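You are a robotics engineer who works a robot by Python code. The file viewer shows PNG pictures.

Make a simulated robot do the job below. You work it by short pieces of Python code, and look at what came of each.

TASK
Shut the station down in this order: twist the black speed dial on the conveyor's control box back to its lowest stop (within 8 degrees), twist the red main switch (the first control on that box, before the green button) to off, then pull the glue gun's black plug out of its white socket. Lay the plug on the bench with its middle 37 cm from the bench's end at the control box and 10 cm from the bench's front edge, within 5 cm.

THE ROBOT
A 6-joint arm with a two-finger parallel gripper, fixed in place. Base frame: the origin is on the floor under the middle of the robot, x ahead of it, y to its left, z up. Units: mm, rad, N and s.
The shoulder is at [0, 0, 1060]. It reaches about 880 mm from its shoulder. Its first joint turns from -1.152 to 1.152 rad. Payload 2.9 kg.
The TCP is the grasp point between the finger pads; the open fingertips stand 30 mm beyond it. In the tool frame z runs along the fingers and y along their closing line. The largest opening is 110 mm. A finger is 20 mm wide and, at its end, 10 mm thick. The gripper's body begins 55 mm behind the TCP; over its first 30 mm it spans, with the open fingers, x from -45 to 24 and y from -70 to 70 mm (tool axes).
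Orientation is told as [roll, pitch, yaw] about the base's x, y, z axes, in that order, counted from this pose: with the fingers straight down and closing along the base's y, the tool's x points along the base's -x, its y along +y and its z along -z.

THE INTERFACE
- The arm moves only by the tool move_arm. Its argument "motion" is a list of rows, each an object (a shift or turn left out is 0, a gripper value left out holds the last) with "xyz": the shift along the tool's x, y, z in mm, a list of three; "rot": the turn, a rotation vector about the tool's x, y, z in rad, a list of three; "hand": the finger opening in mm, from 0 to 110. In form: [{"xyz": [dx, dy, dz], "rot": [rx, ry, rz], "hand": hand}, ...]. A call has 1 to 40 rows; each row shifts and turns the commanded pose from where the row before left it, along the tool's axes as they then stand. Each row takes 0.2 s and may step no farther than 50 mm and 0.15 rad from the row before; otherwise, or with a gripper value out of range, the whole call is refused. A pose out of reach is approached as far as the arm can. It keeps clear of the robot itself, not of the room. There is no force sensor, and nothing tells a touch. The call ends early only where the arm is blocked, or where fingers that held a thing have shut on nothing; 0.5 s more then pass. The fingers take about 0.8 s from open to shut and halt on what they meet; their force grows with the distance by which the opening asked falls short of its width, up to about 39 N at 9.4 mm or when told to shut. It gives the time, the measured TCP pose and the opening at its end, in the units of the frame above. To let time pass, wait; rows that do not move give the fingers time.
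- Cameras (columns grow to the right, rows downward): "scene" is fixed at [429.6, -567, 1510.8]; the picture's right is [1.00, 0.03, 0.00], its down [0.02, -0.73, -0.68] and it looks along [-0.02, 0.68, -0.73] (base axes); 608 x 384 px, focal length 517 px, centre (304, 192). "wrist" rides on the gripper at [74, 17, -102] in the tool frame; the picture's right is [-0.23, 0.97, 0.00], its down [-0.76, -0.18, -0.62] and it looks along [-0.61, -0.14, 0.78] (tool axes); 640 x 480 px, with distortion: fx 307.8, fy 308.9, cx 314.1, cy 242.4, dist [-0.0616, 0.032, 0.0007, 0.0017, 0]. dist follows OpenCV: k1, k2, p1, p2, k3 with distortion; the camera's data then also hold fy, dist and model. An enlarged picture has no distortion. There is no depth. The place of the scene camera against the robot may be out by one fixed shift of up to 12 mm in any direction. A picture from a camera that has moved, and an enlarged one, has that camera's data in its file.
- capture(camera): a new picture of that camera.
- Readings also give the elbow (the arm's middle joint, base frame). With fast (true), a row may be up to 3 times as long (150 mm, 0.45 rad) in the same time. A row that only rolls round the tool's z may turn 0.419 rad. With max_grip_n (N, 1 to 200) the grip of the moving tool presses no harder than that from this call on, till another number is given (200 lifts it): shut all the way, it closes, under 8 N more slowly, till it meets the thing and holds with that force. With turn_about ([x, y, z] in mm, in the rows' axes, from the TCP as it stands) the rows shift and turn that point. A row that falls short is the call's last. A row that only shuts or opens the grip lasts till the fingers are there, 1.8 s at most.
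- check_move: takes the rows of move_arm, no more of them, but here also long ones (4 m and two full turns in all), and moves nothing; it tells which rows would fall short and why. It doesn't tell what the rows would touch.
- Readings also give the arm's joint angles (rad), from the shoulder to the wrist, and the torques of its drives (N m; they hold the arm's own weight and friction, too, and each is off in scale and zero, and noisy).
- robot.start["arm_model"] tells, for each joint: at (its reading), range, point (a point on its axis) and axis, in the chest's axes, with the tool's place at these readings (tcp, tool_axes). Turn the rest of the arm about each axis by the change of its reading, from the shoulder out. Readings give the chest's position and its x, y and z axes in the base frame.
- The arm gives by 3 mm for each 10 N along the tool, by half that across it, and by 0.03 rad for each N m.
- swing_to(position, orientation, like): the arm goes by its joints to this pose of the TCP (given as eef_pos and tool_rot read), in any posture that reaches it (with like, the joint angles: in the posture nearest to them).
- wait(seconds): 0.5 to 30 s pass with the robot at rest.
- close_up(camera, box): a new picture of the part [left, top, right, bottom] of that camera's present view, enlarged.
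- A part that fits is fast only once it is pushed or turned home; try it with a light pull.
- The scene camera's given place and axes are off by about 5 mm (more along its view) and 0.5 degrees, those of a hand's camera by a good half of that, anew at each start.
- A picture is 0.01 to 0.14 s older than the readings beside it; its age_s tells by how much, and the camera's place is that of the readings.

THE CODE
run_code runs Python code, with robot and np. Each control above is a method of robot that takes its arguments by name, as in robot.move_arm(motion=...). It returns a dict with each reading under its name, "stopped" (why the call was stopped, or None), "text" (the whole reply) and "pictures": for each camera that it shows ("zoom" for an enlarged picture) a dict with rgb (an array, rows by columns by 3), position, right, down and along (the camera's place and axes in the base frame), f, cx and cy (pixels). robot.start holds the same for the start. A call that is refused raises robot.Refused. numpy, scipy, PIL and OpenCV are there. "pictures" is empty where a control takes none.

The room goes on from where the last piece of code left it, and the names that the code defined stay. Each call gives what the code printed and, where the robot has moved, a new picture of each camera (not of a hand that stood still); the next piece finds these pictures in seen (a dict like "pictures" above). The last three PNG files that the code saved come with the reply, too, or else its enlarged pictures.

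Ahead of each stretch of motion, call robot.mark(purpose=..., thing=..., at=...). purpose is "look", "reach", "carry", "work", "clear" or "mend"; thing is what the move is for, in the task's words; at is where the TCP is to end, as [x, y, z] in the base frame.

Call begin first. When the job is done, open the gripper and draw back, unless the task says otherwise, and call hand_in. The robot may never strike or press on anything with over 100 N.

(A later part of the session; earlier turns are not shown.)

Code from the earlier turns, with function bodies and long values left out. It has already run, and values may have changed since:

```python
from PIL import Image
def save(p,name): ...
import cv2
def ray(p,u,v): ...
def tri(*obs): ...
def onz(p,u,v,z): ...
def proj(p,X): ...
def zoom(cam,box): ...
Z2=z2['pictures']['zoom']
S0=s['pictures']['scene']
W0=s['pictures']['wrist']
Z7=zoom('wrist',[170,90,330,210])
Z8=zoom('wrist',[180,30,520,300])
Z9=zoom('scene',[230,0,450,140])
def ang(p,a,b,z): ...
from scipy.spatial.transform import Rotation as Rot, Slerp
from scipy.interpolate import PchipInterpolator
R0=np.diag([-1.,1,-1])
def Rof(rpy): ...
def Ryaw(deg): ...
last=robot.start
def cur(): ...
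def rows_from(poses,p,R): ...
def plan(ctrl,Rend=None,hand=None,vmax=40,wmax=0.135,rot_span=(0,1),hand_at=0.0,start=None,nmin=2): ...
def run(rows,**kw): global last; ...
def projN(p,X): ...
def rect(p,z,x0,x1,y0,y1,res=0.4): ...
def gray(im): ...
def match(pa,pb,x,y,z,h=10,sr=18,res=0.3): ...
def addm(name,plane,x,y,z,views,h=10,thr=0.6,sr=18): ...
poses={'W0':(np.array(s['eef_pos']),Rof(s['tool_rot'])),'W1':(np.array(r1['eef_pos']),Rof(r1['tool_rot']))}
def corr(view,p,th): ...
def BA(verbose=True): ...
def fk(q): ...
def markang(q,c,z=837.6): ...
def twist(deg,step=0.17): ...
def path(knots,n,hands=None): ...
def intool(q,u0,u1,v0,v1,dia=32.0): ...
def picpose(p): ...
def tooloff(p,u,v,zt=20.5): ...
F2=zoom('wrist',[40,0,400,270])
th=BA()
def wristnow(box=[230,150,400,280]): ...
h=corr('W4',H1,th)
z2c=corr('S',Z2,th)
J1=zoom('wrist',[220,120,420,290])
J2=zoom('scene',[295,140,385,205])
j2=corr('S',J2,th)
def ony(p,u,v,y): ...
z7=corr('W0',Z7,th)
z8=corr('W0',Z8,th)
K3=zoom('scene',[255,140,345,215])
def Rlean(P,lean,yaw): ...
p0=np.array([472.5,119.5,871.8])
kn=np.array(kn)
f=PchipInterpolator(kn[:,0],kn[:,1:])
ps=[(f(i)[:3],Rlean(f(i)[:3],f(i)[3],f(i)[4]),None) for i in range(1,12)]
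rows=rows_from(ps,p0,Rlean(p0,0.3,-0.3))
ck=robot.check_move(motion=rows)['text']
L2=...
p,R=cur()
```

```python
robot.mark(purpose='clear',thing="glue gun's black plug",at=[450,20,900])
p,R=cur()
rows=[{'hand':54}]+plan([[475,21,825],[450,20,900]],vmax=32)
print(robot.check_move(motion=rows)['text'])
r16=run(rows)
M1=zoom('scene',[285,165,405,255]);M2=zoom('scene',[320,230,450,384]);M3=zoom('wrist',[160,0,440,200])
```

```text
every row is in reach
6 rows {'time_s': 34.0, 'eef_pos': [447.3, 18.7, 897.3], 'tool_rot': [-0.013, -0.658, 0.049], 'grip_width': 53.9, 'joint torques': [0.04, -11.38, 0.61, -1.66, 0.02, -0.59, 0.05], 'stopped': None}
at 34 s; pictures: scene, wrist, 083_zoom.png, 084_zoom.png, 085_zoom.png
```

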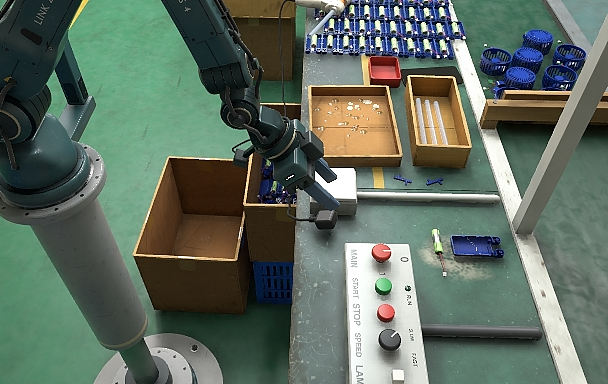

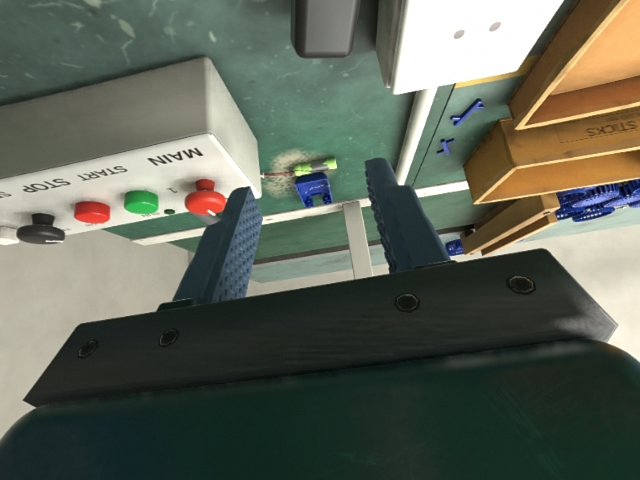

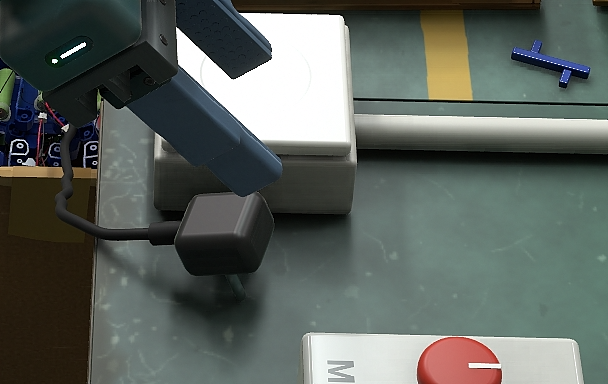

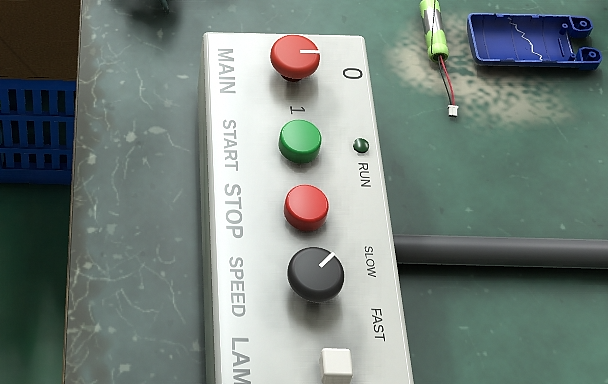

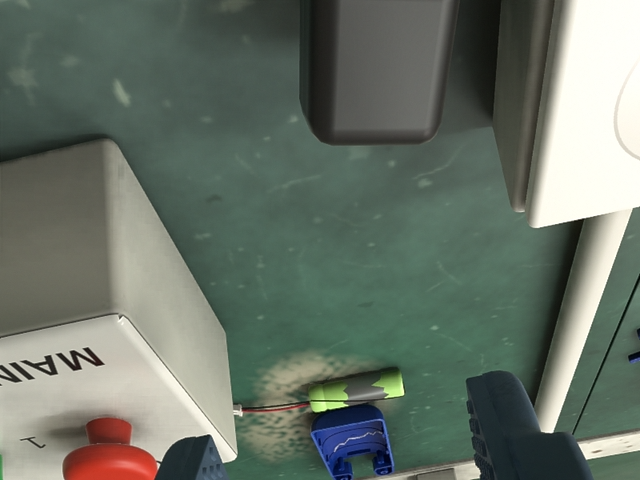

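```python
m1=corr('S',M1,th);poses['W5']=picpose(M3);m3=corr('W5',M3,th)
print('pin tip',onz(m1,241,294,751),'body',onz(m1,224,233,778),'relief end',onz(m1,150,233,771))
print('top far edge',tri((m1,252,208),(m3,378,138)))
w=robot.wait(seconds=3)
N1=zoom('scene',[285,165,405,255]);N2=zoom('scene',[220,120,360,240]);N3=zoom('scene',[280,195,350,245])
print(np.abs(N1['rgb'][180:300,140:290].astype(float)-M1['rgb'][180:300,140:290]).mean())
```

```text
pin tip [466.2  25.5 751. ] body [457.9  37.3 778. ] relief end [425.9  42.4 771. ]
top far edge (array([469. ,  36.6, 795. ]), [0.5, 0.5])
1.1405370370370371
at 37 s; pictures: scene, wrist, 088_zoom.png, 089_zoom.png, 090_zoom.png
```

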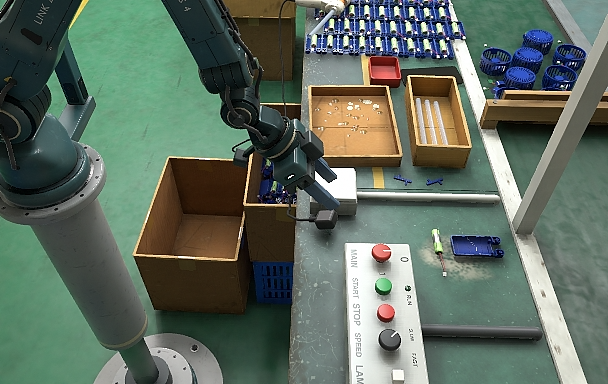

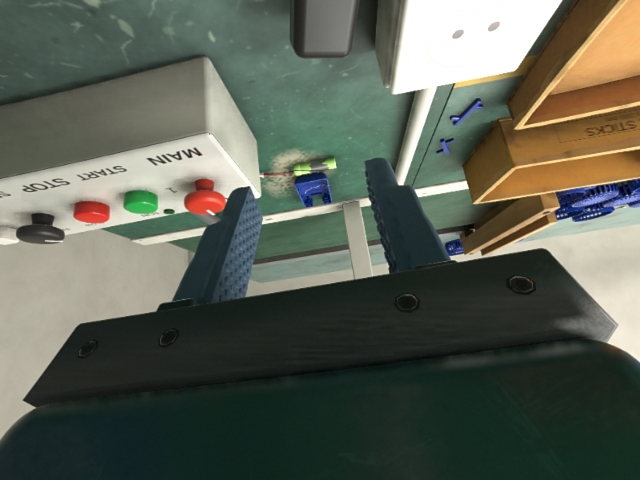

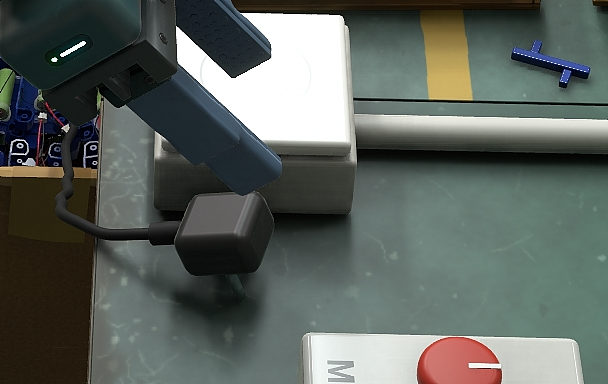

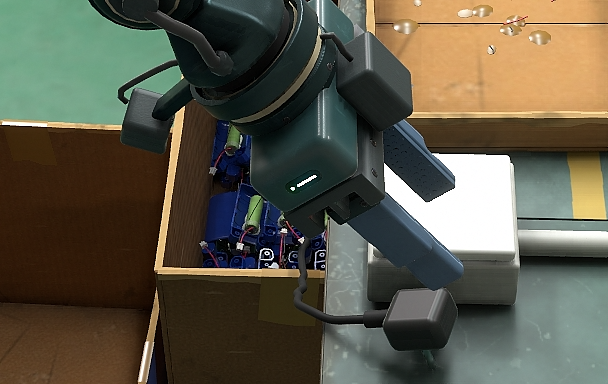

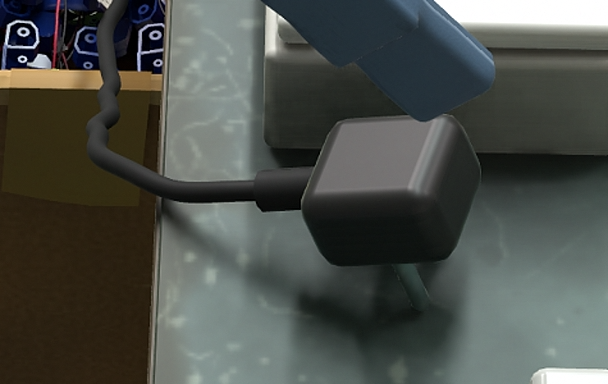

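```python
s0=corr('S',S0,th);w0=corr('W0',W0,th)
Image.fromarray(W0['rgb'][0:130,440:640].astype('uint8')).resize((1000,650),Image.BICUBIC).save('w0cord.png')
def dens(P,n=30): 
    P=np.array(P,float);return np.vstack([np.linspace(a,b,n,endpoint=False) for a,b in zip(P[:-1],P[1:])])
cs=dens([(200,157),(160,158),(130,165),(105,179),(96,192),(95,208),(93,175),(96,150),(85,110),(84,88),(91,65),(85,35),(78,10)])
for uv in [(552,100),(554,70),(558,48),(570,30),(590,12),(603,1)]:
    c=[tri((z8,*uv),(z2c,*b)) for b in cs];er=np.array([x[1][0] for x in c])
    idx=[i for i in range(1,len(er)-1) if er[i]<er[i-1] and er[i]<=er[i+1] and er[i]<2]
    print(uv,[c[i] for i in idx][-2:])
O1=zoom('scene',[220,0,400,130]);save(O1,'gun_now.png')
d=np.abs(seen['scene']['rgb'].astype(float)-S0['rgb']).max(2);Image.fromarray(np.clip(d*3,0,255).astype('uint8')).resize((1216,768)).save('diff.png')
```

```text
(552, 100) [(array([391.3,  75.5, 906.6]), [0.2, 0.2]), (array([390.9,  74.7, 908.7]), [0.0, 0.0])]
(554, 70) [(array([402.8, 125.4, 792.7]), [0.0, 0.0]), (array([387.7,  99.3, 851.7]), [0.0, 0.0])]
(558, 48) [(array([392. , 136.3, 771.4]), [0.0, 0.0]), (array([388.6, 129.6, 786.4]), [0.1, 0.1])]
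(570, 30) [(array([387.5, 159.6, 738.9]), [0.0, 0.0]), (array([386.9, 158.2, 741.7]), [0.0, 0.0])]
(590, 12) [(array([385.3, 194.7, 697.7]), [0.0, 0.0]), (array([385., 194., 699.]), [0.1, 0.1])]
(603, 1) [(array([383.8, 218.3, 671.4]), [0.0, 0.0]), (array([383.6, 217.8, 672.5]), [0.0, 0.0])]
at 37 s; pictures: w0cord.png, gun_now.png, diff.png
```

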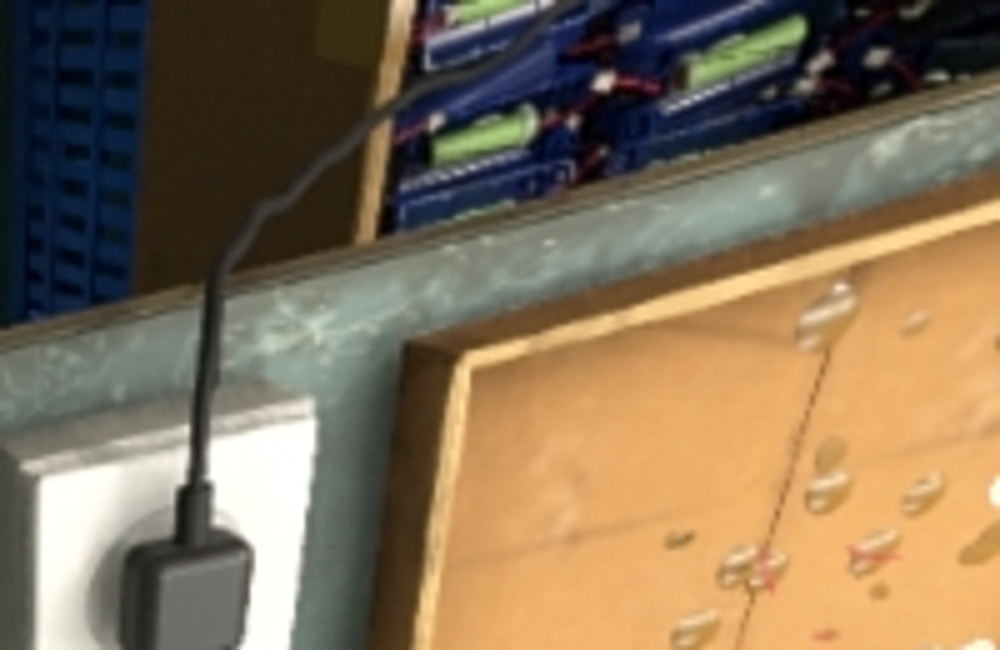

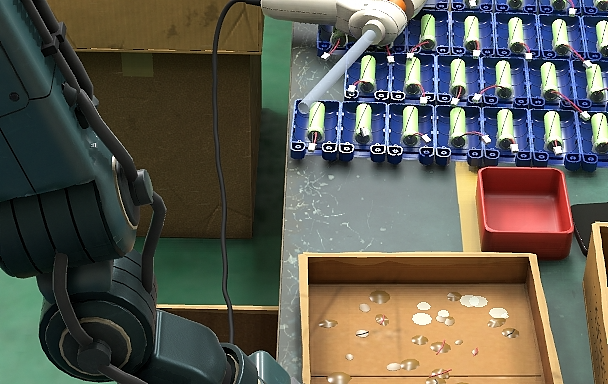

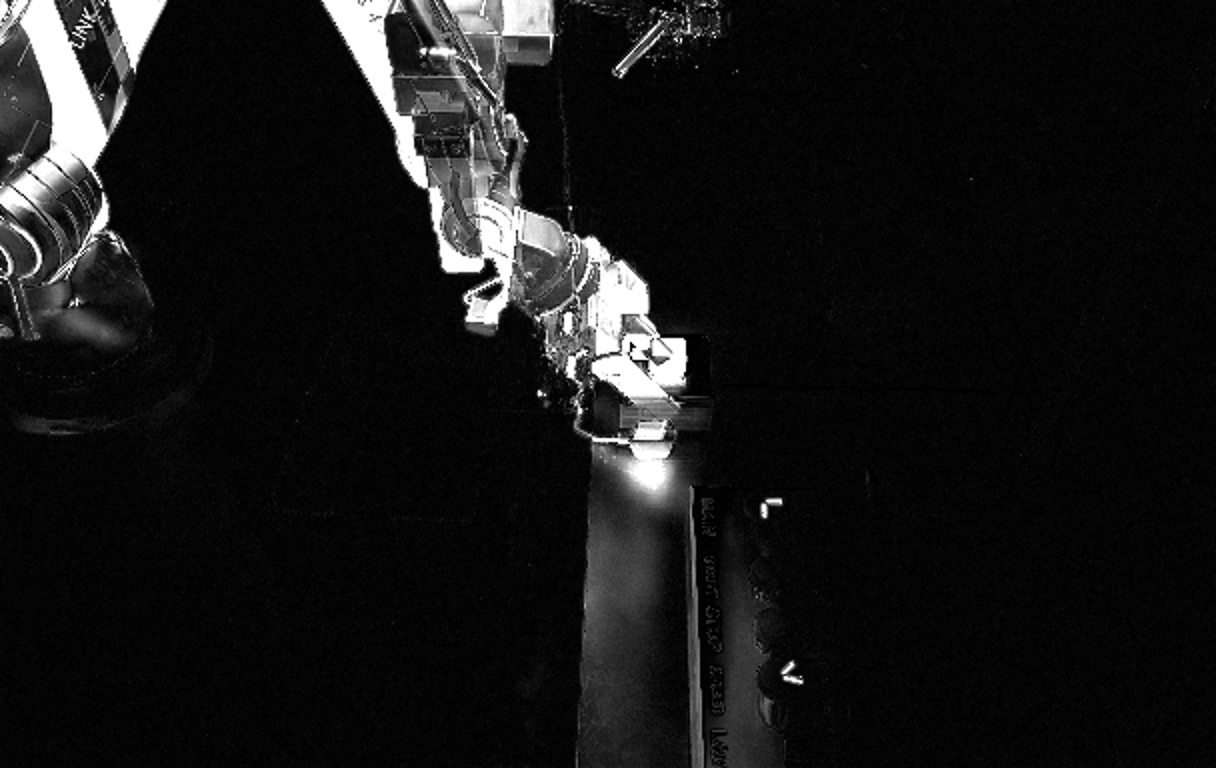

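```python
import os
print(sorted(os.listdir('.'))[-45:])
P1=zoom('scene',[290,180,400,260])
Image.fromarray(np.vstack([L2['rgb'],P1['rgb']]).astype('uint8')).resize((912,1152),Image.BICUBIC).save('cmp.png')
P2=zoom('scene',[230,0,450,140])
Image.fromarray(np.vstack([Z9['rgb'],P2['rgb']]).astype('uint8')).resize((912,1152),Image.BICUBIC).save('cmp2.png')
```

```text
['.link', '.mark', '.new', '.shown', 'bench.png', 'bench2.png', 'diff.png', 'gun_now.png', 'now.json', 'panel.png', 'pics', 'plug.png', 'printed.txt', 'w0cord.png']
at 37 s; pictures: cmp.png, cmp2.png
```

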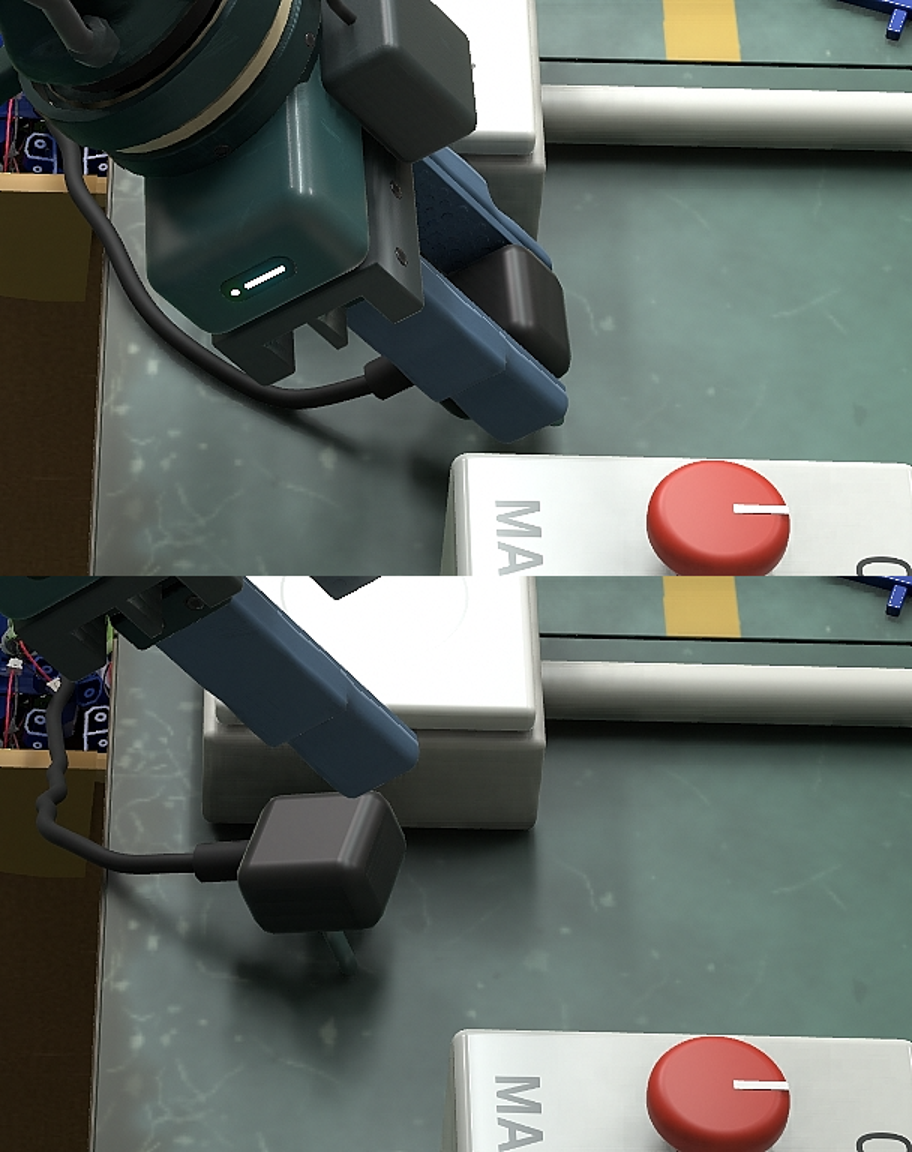

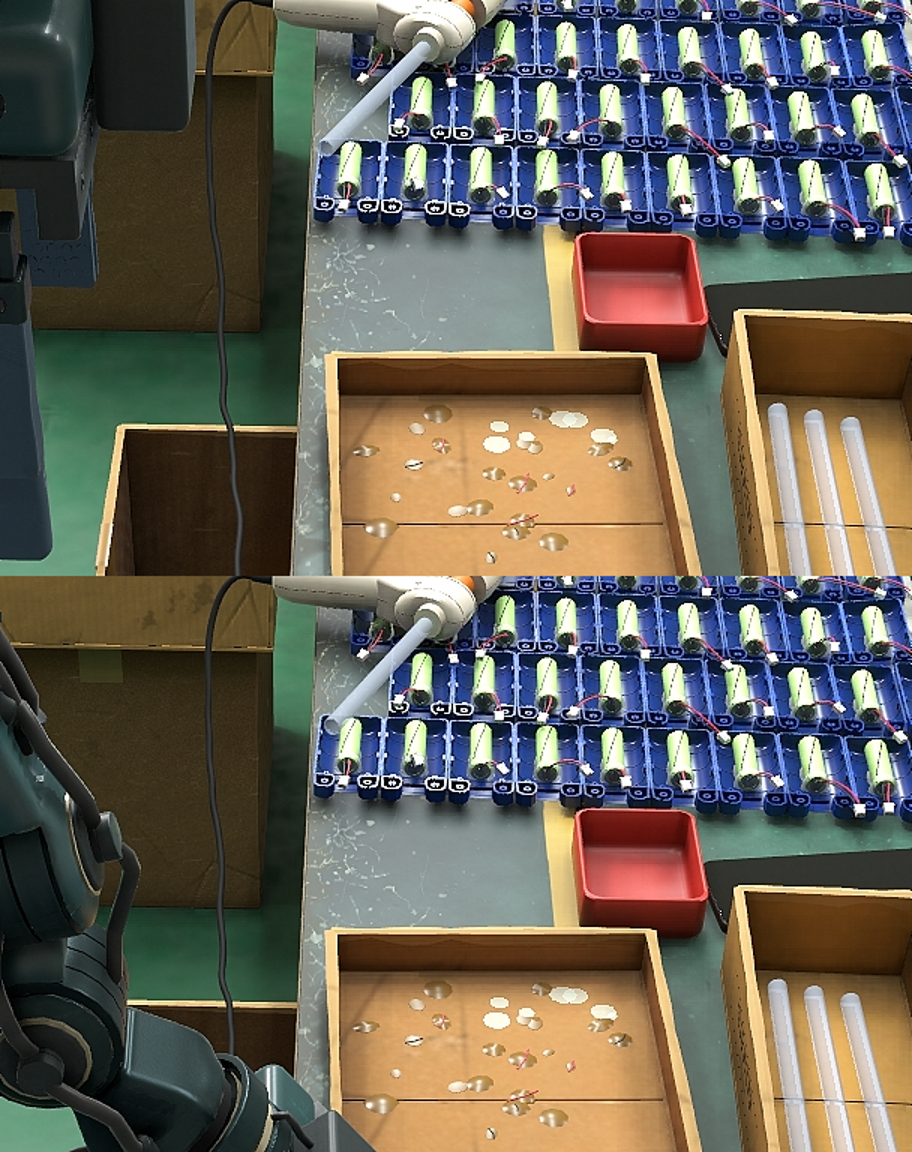

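```python
Q1=zoom('scene',[295,195,365,245]);Q2=zoom('wrist',[260,0,420,120])
q1=corr('S',Q1,th);poses['W5']=picpose(Q2);q2=corr('W5',Q2,th)
def Rp(yaw,lean): return Rot.from_euler('xyz',[0,-lean,yaw],degrees=True).as_matrix()
def overlay(q,c,yaw,lean):
    im=np.clip((q['rgb']/255.)**0.7*255,0,255).astype('uint8').copy();R=Rp(yaw,lean);c=np.array(c,float)
    def L(a,b,col=(255,60,0)):
        A,B=projN(q,np.array([c+R@a,c+R@b]));cv2.line(im,tuple(int(round(x)) for x in A),tuple(int(round(x)) for x in B),col,1,cv2.LINE_AA)
    hs=np.array([17,15.7,11.5])
    for i in range(3):
        for s1 in(-1,1):
            for s2 in(-1,1):
                a=np.roll([1,s1,s2],i)*hs;b=np.roll([-1,s1,s2],i)*hs;L(a,b)
    for y in(-9.5,9.5):L([0,y,-12],[0,y,-30.5],(0,255,0))
    L([-18,0,3],[-34,0,3],(0,255,255));return im
c=[457.7,37,778.7]
Image.fromarray(overlay(q1,c,-12,20)).save('o1.png');Image.fromarray(overlay(q2,c,-12,20)).save('o2.png')
print('socket base',onz(m1,156,210,750),onz(m1,352,214,750))
```

```text
socket base [428.3  73.8 750. ] [516.9  73.9 750. ]
at 37 s; pictures: o1.png, o2.png
```

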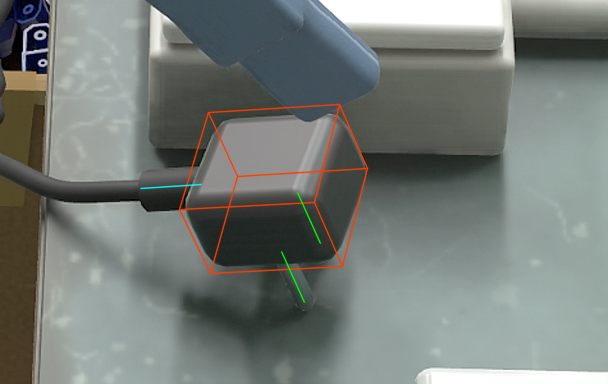

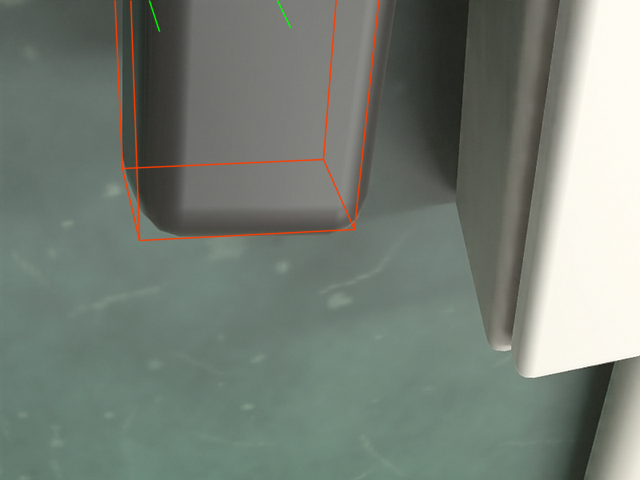

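```python
PC=np.array([458,37.8,778.7]);Rg=Rp(-11,20)@R0
Pg=PC-24*Rg[:,2]-1.0*Rg[:,1];Ppre=Pg-26*Rg[:,2];print(Pg,Ppre)
robot.mark(purpose='mend',thing="glue gun's black plug",at=Pg.round(1).tolist())
rows=plan([Ppre-25*Rg[:,2],Ppre],Rg,hand=43,vmax=25,wmax=0.11)
print(robot.check_move(motion=rows)['text'])
r17=run(rows)
T1=zoom('wrist',[200,60,440,260]);poses['W6']=picpose(T1);t1=corr('W6',T1,th);print(poses['W6'][0])
Image.fromarray(overlay(t1,PC,-13,20)).save('o1.png');save(T1,'t1.png')
```

```text
[449.75152053  38.3846253  801.2526229 ] [441.02237751  40.08139881 825.68463104]
every row is in reach
5 rows {'time_s': 38.4, 'eef_pos': [443.6, 40.4, 827.1], 'tool_rot': [0.006, -0.357, -0.187], 'grip_width': 42.7, 'joint torques': [0.94, -12.42, 0.48, -1.98, 0.06, -0.46, -0.01], 'stopped': None}
[445.59751996  39.27462863 826.50361395]
at 38 s; pictures: scene, wrist, o1.png, t1.png
```

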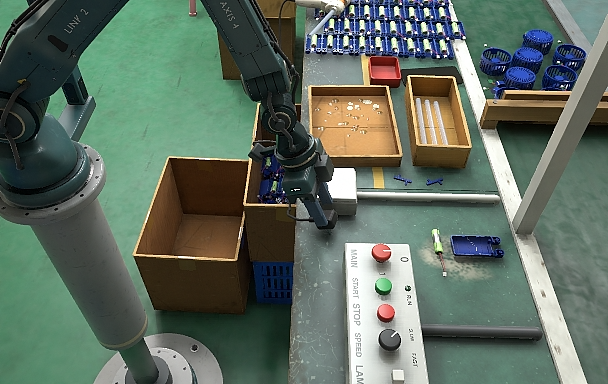

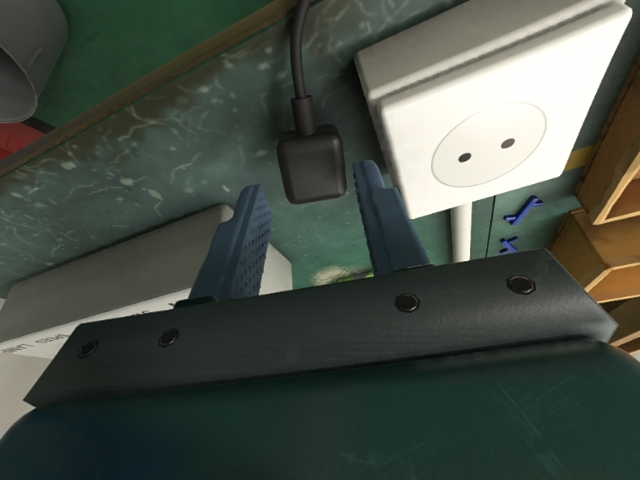

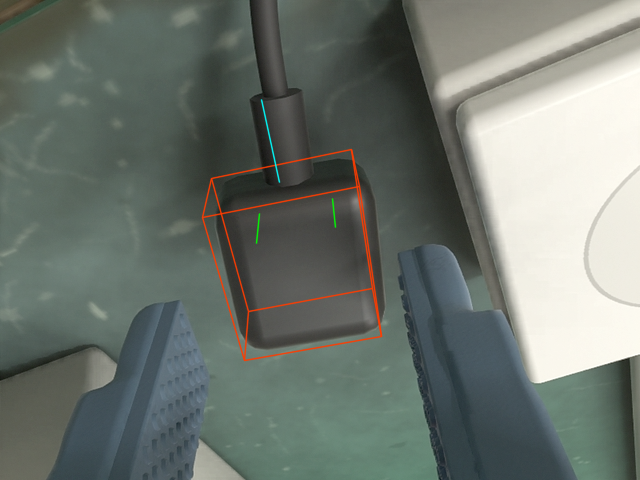

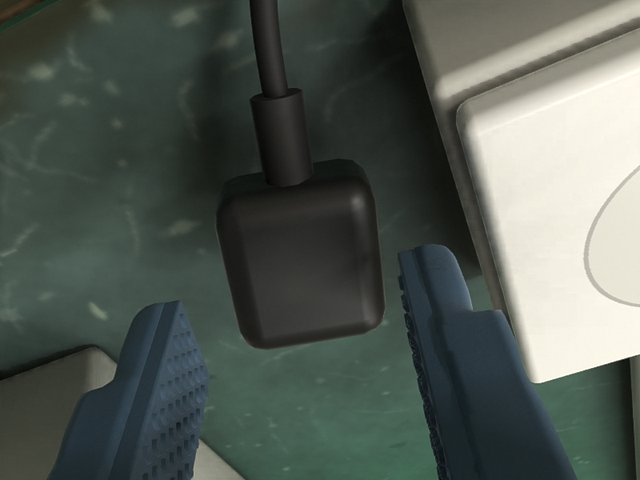

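```python
PC2=np.array([457.4,40.2,778.7]);P,R=poses['W6']
Image.fromarray(overlay(t1,PC2,-16,20)).save('o1.png')
o=R.T@(PC2-P);print('plug in tool',o)
print('plate edge',onz(t1,459,125,790),onz(t1,530,378,790),'wall top',onz(t1,431,95,783),onz(t1,493,300,783),'wall foot',onz(t1,403,3,750))
for dy in (0,1,2):
    Pn=P+R@np.array([o[0],dy,o[2]-24]);print(dy,Pn.round(1),[(Pn+R@np.array(v)).round(1).tolist() for v in [(10,21.4+11,30),(10,21.4+12,9),(10,21.4+16,8)]])
```

```text
plug in tool [ 5.91488739  2.83562778 48.80895078]
plate edge [432.8  78.2 790. ] [515.2  78.7 790. ] wall top [430.2  75.2 783. ] [488.6  75.3 783. ] wall foot [431.8  74.9 750. ]
0 [448.7  38.8 801.2] [[455.7, 70.6, 769.7], [448.6, 72.9, 789.4], [449.0, 76.9, 790.4]]
1 [448.8  39.8 801.2] [[455.8, 71.6, 769.7], [448.8, 73.9, 789.4], [449.2, 77.8, 790.4]]
2 [449.   40.8 801.2] [[456.0, 72.6, 769.8], [449.0, 74.8, 789.4], [449.4, 78.8, 790.4]]
at 38 s; pictures: o1.png
```

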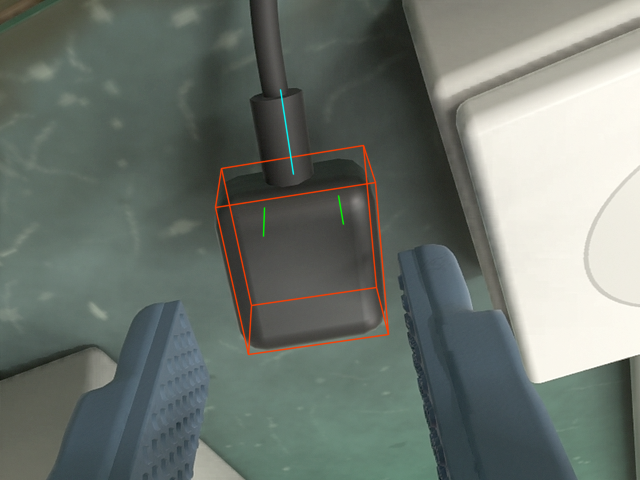

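```python
r18=run([{'xyz':[3.2,0.3,7]},{'xyz':[1.6,0,11]},{'xyz':[0,0,6]},{'hand':0}],max_grip_n=18)
U1=zoom('wrist',[220,120,420,290]);U2=zoom('scene',[290,180,400,260]);print(picpose(U1)[0],fk(last['joint angles']))
```

```text
4 rows {'time_s': 40.6, 'eef_pos': [448.3, 39.8, 801.0], 'tool_rot': [0.003, -0.348, -0.187], 'grip_width': 33.2, 'joint torques': [0.65, -12.96, 0.39, -1.57, 0.25, -0.39, 0.01], 'stopped': None}
[448.6627074   39.84223255 802.20172311] [448.2  39.7 801.9]
at 41 s; pictures: scene, wrist, 102_zoom.png, 103_zoom.png
```

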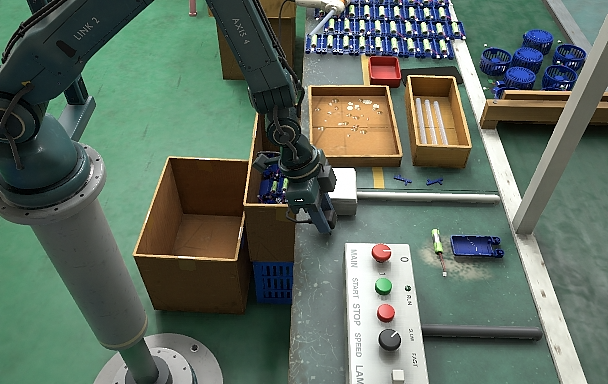

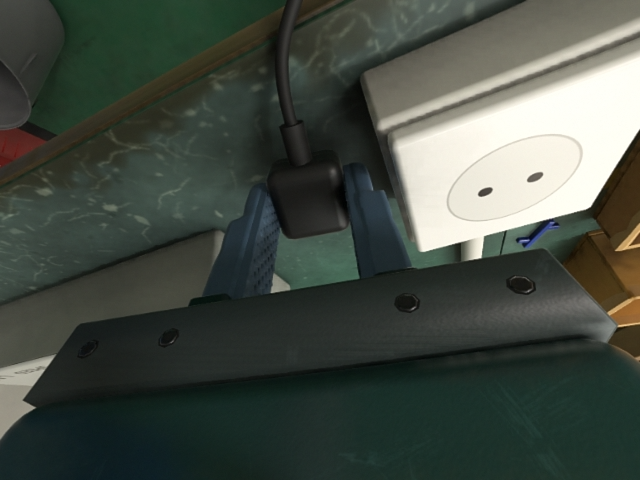

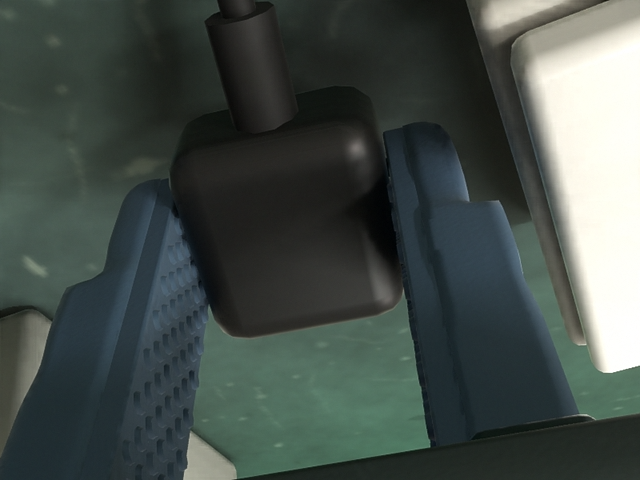

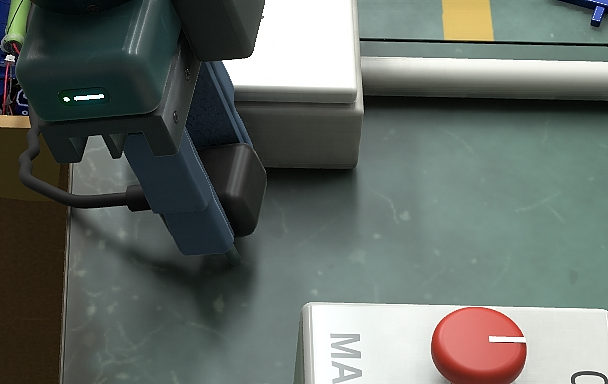

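```python
p0=np.array([448.4,39.8,801.6])
kn=np.array([(0,*p0,20,-11),(1,451,38.5,805.5,21,-11),(3,473,32,807,26.5,-12),(5,490,27,802,31.5,-13),(6,491,27,798.5,32,-13),(7,491,27,796.7,32,-13)])
f=PchipInterpolator(kn[:,0],kn[:,1:])
rows=rows_from([(f(i)[:3],Rp(f(i)[4],f(i)[3])@R0,None) for i in range(1,8)],p0,Rp(-11,20)@R0)
robot.mark(purpose='mend',thing="glue gun's black plug",at=[491,27,796.7])
r19=run(rows)
V1=zoom('wrist',[200,0,440,260]);V2=zoom('scene',[285,180,395,260]);print(picpose(V1)[0],fk(last['joint angles']))
```

```text
7 rows {'time_s': 42.5, 'eef_pos': [488.6, 27.6, 797.6], 'tool_rot': [0.011, -0.559, -0.226], 'grip_width': 33.2, 'joint torques': [0.13, -12.19, 0.5, -1.4, 0.39, -0.58, 0.07], 'stopped': None}
[491.85846881  26.5152467  796.61737549] [489.2  27.8 797.8]
at 43 s; pictures: scene, wrist, 106_zoom.png, 107_zoom.png
```

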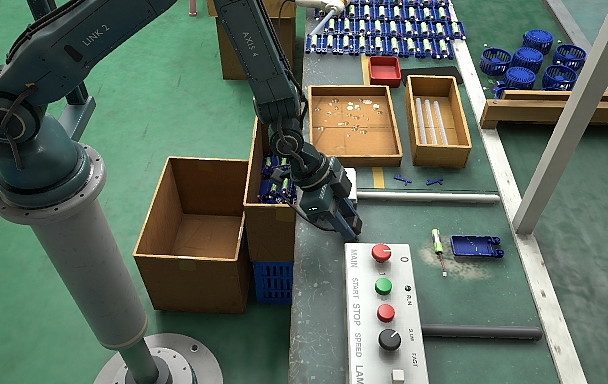

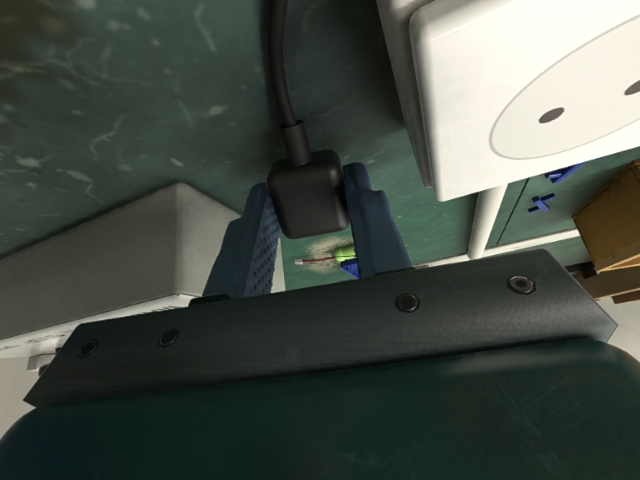

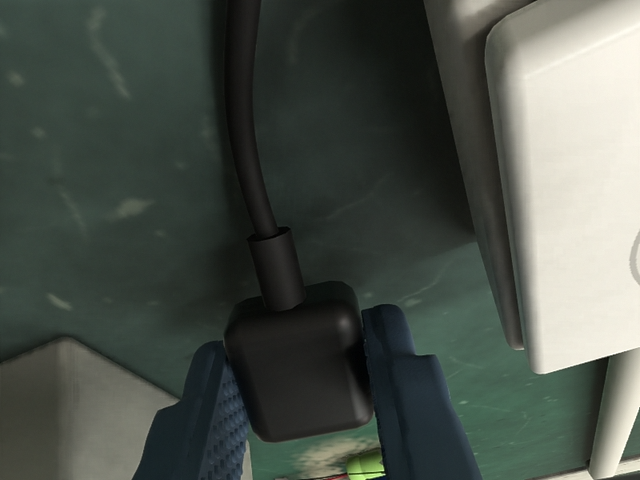

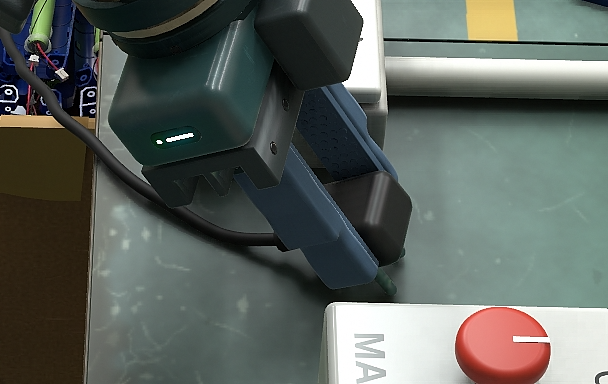

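```python
X1=zoom('scene',[235,140,375,250])
w=robot.wait(seconds=2);print(w['joint torques'])
X2=zoom('scene',[235,140,375,250])
X3=zoom('scene',[220,0,400,200])
```

```text
[0.39, -12.19, 0.6, -0.77, 0.15, -0.26, 0.04]
at 45 s; pictures: scene, wrist, 109_zoom.png, 111_zoom.png, 112_zoom.png
```

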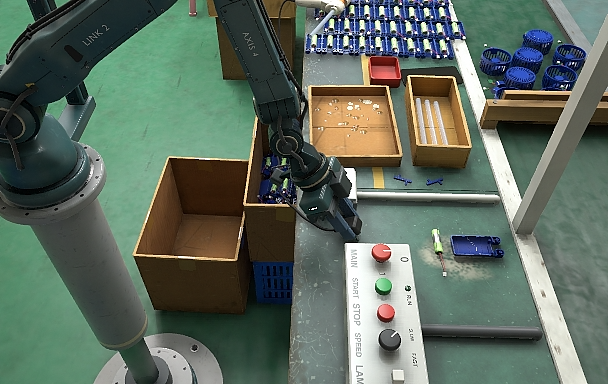

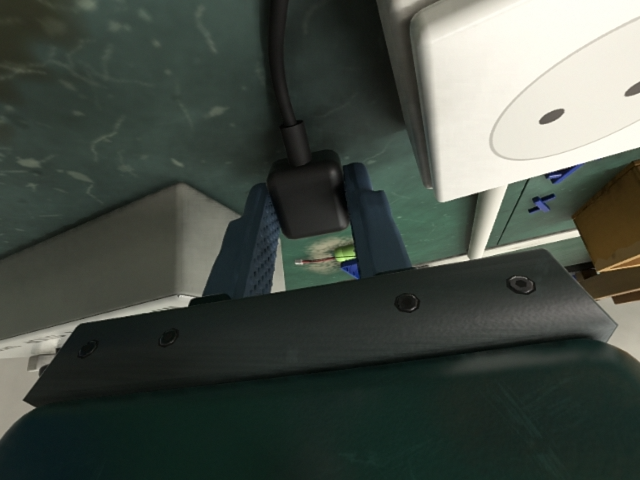

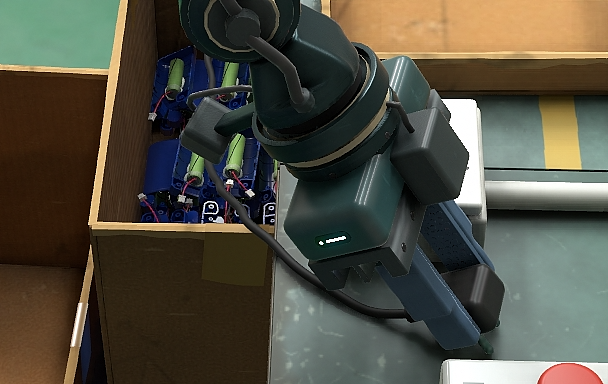

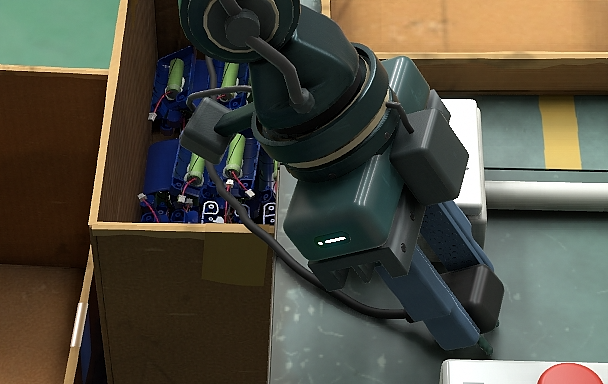

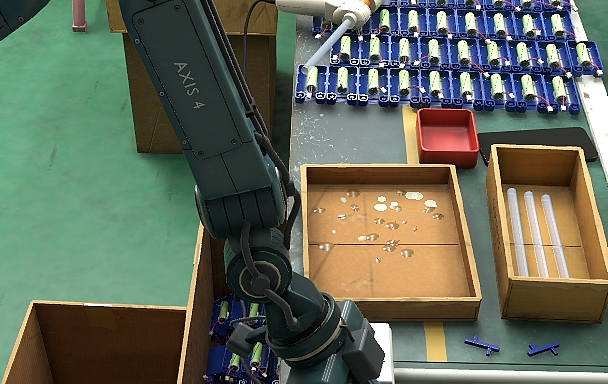

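```python
robot.mark(purpose='clear',thing="glue gun's black plug",at=[485,27,900])
r20=run([{'hand':39}])
Y1=zoom('wrist',[200,0,440,260])
w=robot.wait(seconds=1.5)
Y2=zoom('wrist',[200,0,440,260]);Y3=zoom('scene',[285,180,395,260])
```

```text
1 rows {'time_s': 46.0, 'eef_pos': [488.5, 28.6, 796.6], 'tool_rot': [0.014, -0.562, -0.225], 'grip_width': 40.2, 'joint torques': [0.49, -13.46, 0.51, -1.53, 0.27, -0.52, 0.02], 'stopped': None}
at 48 s; pictures: scene, wrist, 115_zoom.png, 117_zoom.png, 118_zoom.png
```

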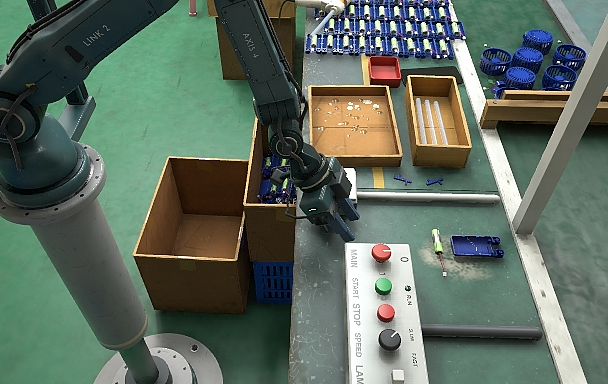

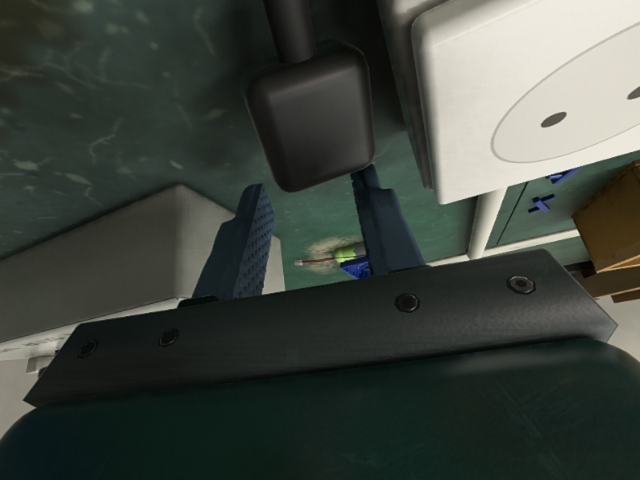

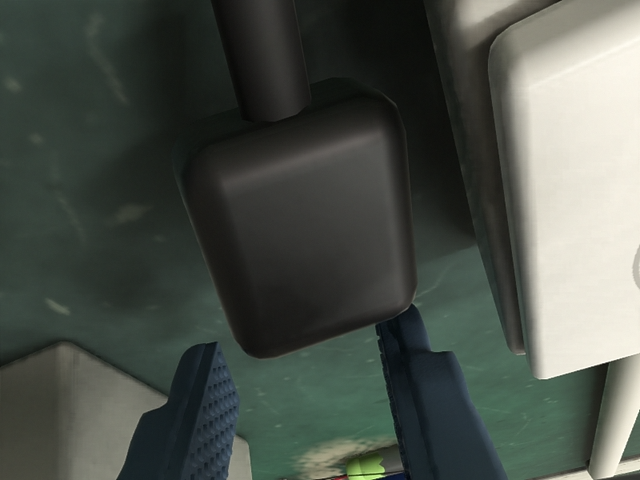

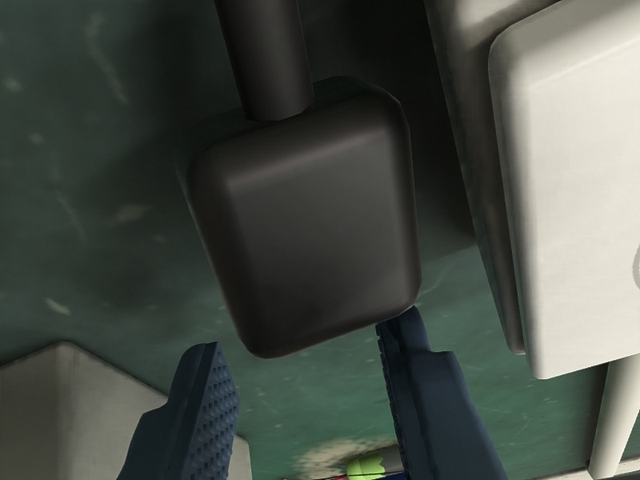

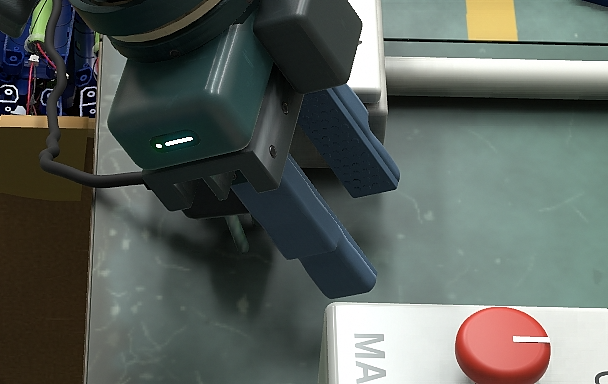

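```python
import time
poses['W7']=picpose(Y2);y2=corr('W7',Y2,th);y3=corr('S',Y3,th)
print('pin',onz(y3,245,250,751))
c=[454,43,778.5]
Image.fromarray(overlay(y2,c,-11,21)).save('o1.png')
Y4=zoom('scene',[235,140,375,250])
def view(p,box,sc=7):
    u,v=np.meshgrid(np.arange(box[0],box[2],1/sc),np.arange(box[1],box[3],1/sc))
    k=p['f']/S0['f'];im=cv2.remap(p['rgb'].astype('uint8'),((u-304)*k+p['cx']).astype('float32'),((v-192)*k+p['cy']).astype('float32'),cv2.INTER_CUBIC)
    return ((im/255.)**0.6*255).astype('uint8')
b=[268,150,338,240]
Image.fromarray(np.vstack([np.hstack([view(p,b,6) for p in (Z2,K3,L2)]),np.hstack([view(p,b,6) for p in (N2,X2,Y4)])])).save('cords.png')
```

```text
pin [461.5  29.7 751. ]
at 48 s; pictures: o1.png, cords.png
```

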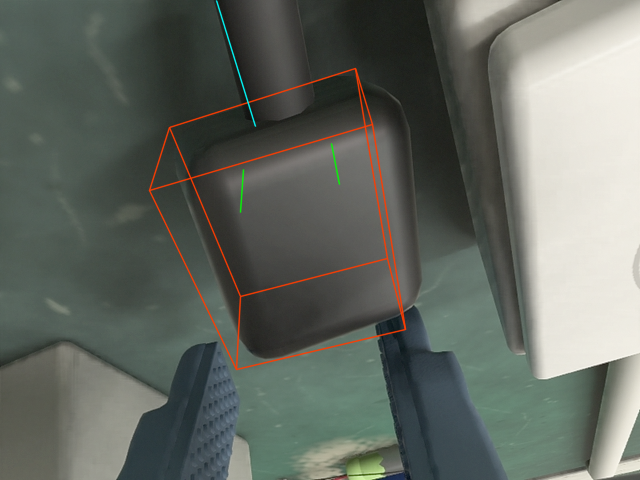

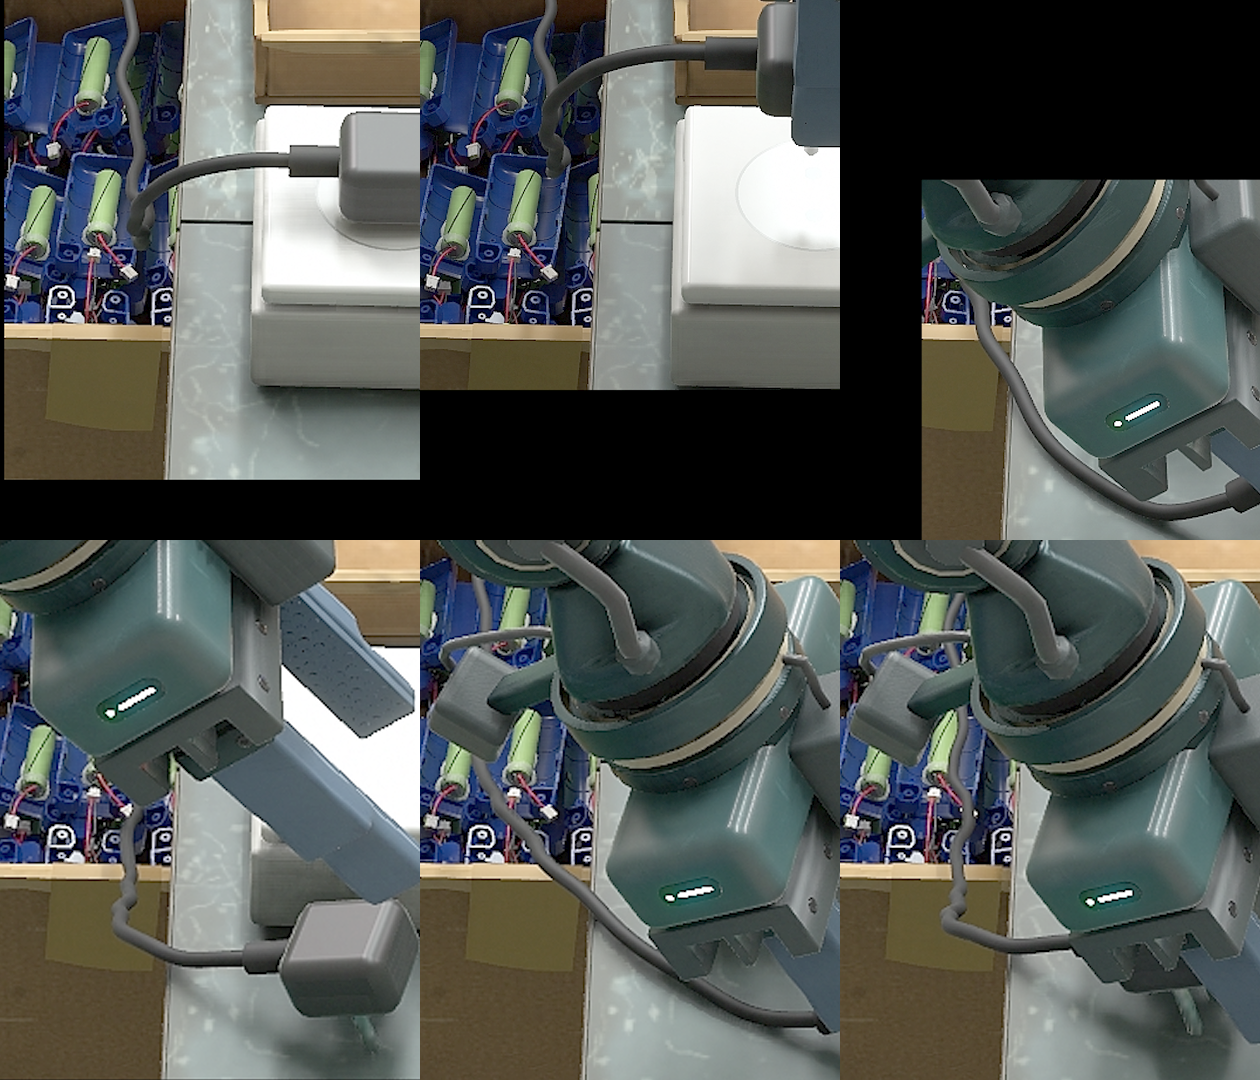

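```python
# full wrist view at the pose over the plug: same camera data as H1, with the full view's intrinsics
wf=dict(h);wf.update({k:W0[k] for k in ('f','fy','cx','cy','dist')})
cs=dens([(203,157),(180,157),(160,158.5),(145,161),(130,165),(117,171),(105,179),(97,190),(95,208)])
for uv in [(293,97),(288,75),(285,55),(284,40),(285,20),(288,2)]:
    c=[tri((wf,*uv),(z2c,*b)) for b in cs];print(uv,min(c,key=lambda x:x[1][0]))
cw=dens([(293,97),(288,75),(285,55),(284,40),(285,20),(288,2)])
for uv in [(552,100),(553,85),(554,70),(556,57),(558,48)]:
    c=[tri((z8,*uv),(wf,*b)) for b in cw];print('w0',uv,min(c,key=lambda x:x[1][0]))
z9=corr('S',Z9,th)
for y in (550,600,650,700,750,800): print('gun end',ony(z9,183,3,y),ony(z9,150,5,y),'stick',np.linalg.norm(ony(z9,250,58,y)-ony(z9,260,68,y)).round(1))
print('holders front',onz(z9,210,148,750))
```

```text
(293, 97) (array([438.4, 118.6, 807.8]), [0.0, 0.0])
(288, 75) (array([428.4, 118.9, 807.2]), [0.0, 0.0])
(285, 55) (array([420.3, 119.7, 805.4]), [0.0, 0.0])
(284, 40) (array([414.8, 120.7, 803.1]), [0.0, 0.0])
(285, 20) (array([407.7, 122.9, 798.3]), [0.0, 0.0])
(288, 2) (array([401.6, 125.7, 792.1]), [0.0, 0.0])
w0 (552, 100) (array([421.5, 119.7, 807.3]), [0.0, 0.0])
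w0 (553, 85) (array([411.6, 121.7, 801.9]), [0.0, 0.0])
w0 (554, 70) (array([402.6, 125.2, 793.3]), [0.0, 0.0])
w0 (556, 57) (array([398.3, 126.9, 786.9]), [3.8, 3.8])
w0 (558, 48) (array([395.5, 127.9, 783.9]), [6.9, 6.9])
gun end [385.1 550.  944. ] [357.5 550.  941.8] stick 12.8
gun end [383.1 600.  919.1] [354.2 600.  916.8] stick 13.3
gun end [381.1 650.  894.2] [351.  650.  891.8] stick 13.9
gun end [379.1 700.  869.3] [347.8 700.  866.8] stick 14.5
gun end [377.1 750.  844.4] [344.6 750.  841.8] stick 15.1
gun end [375.1 800.  819.5] [341.4 800.  816.8] stick 15.6
holders front [406.6 641.6 750. ]
at 48 s; pictures: none, as the robot has not moved
```

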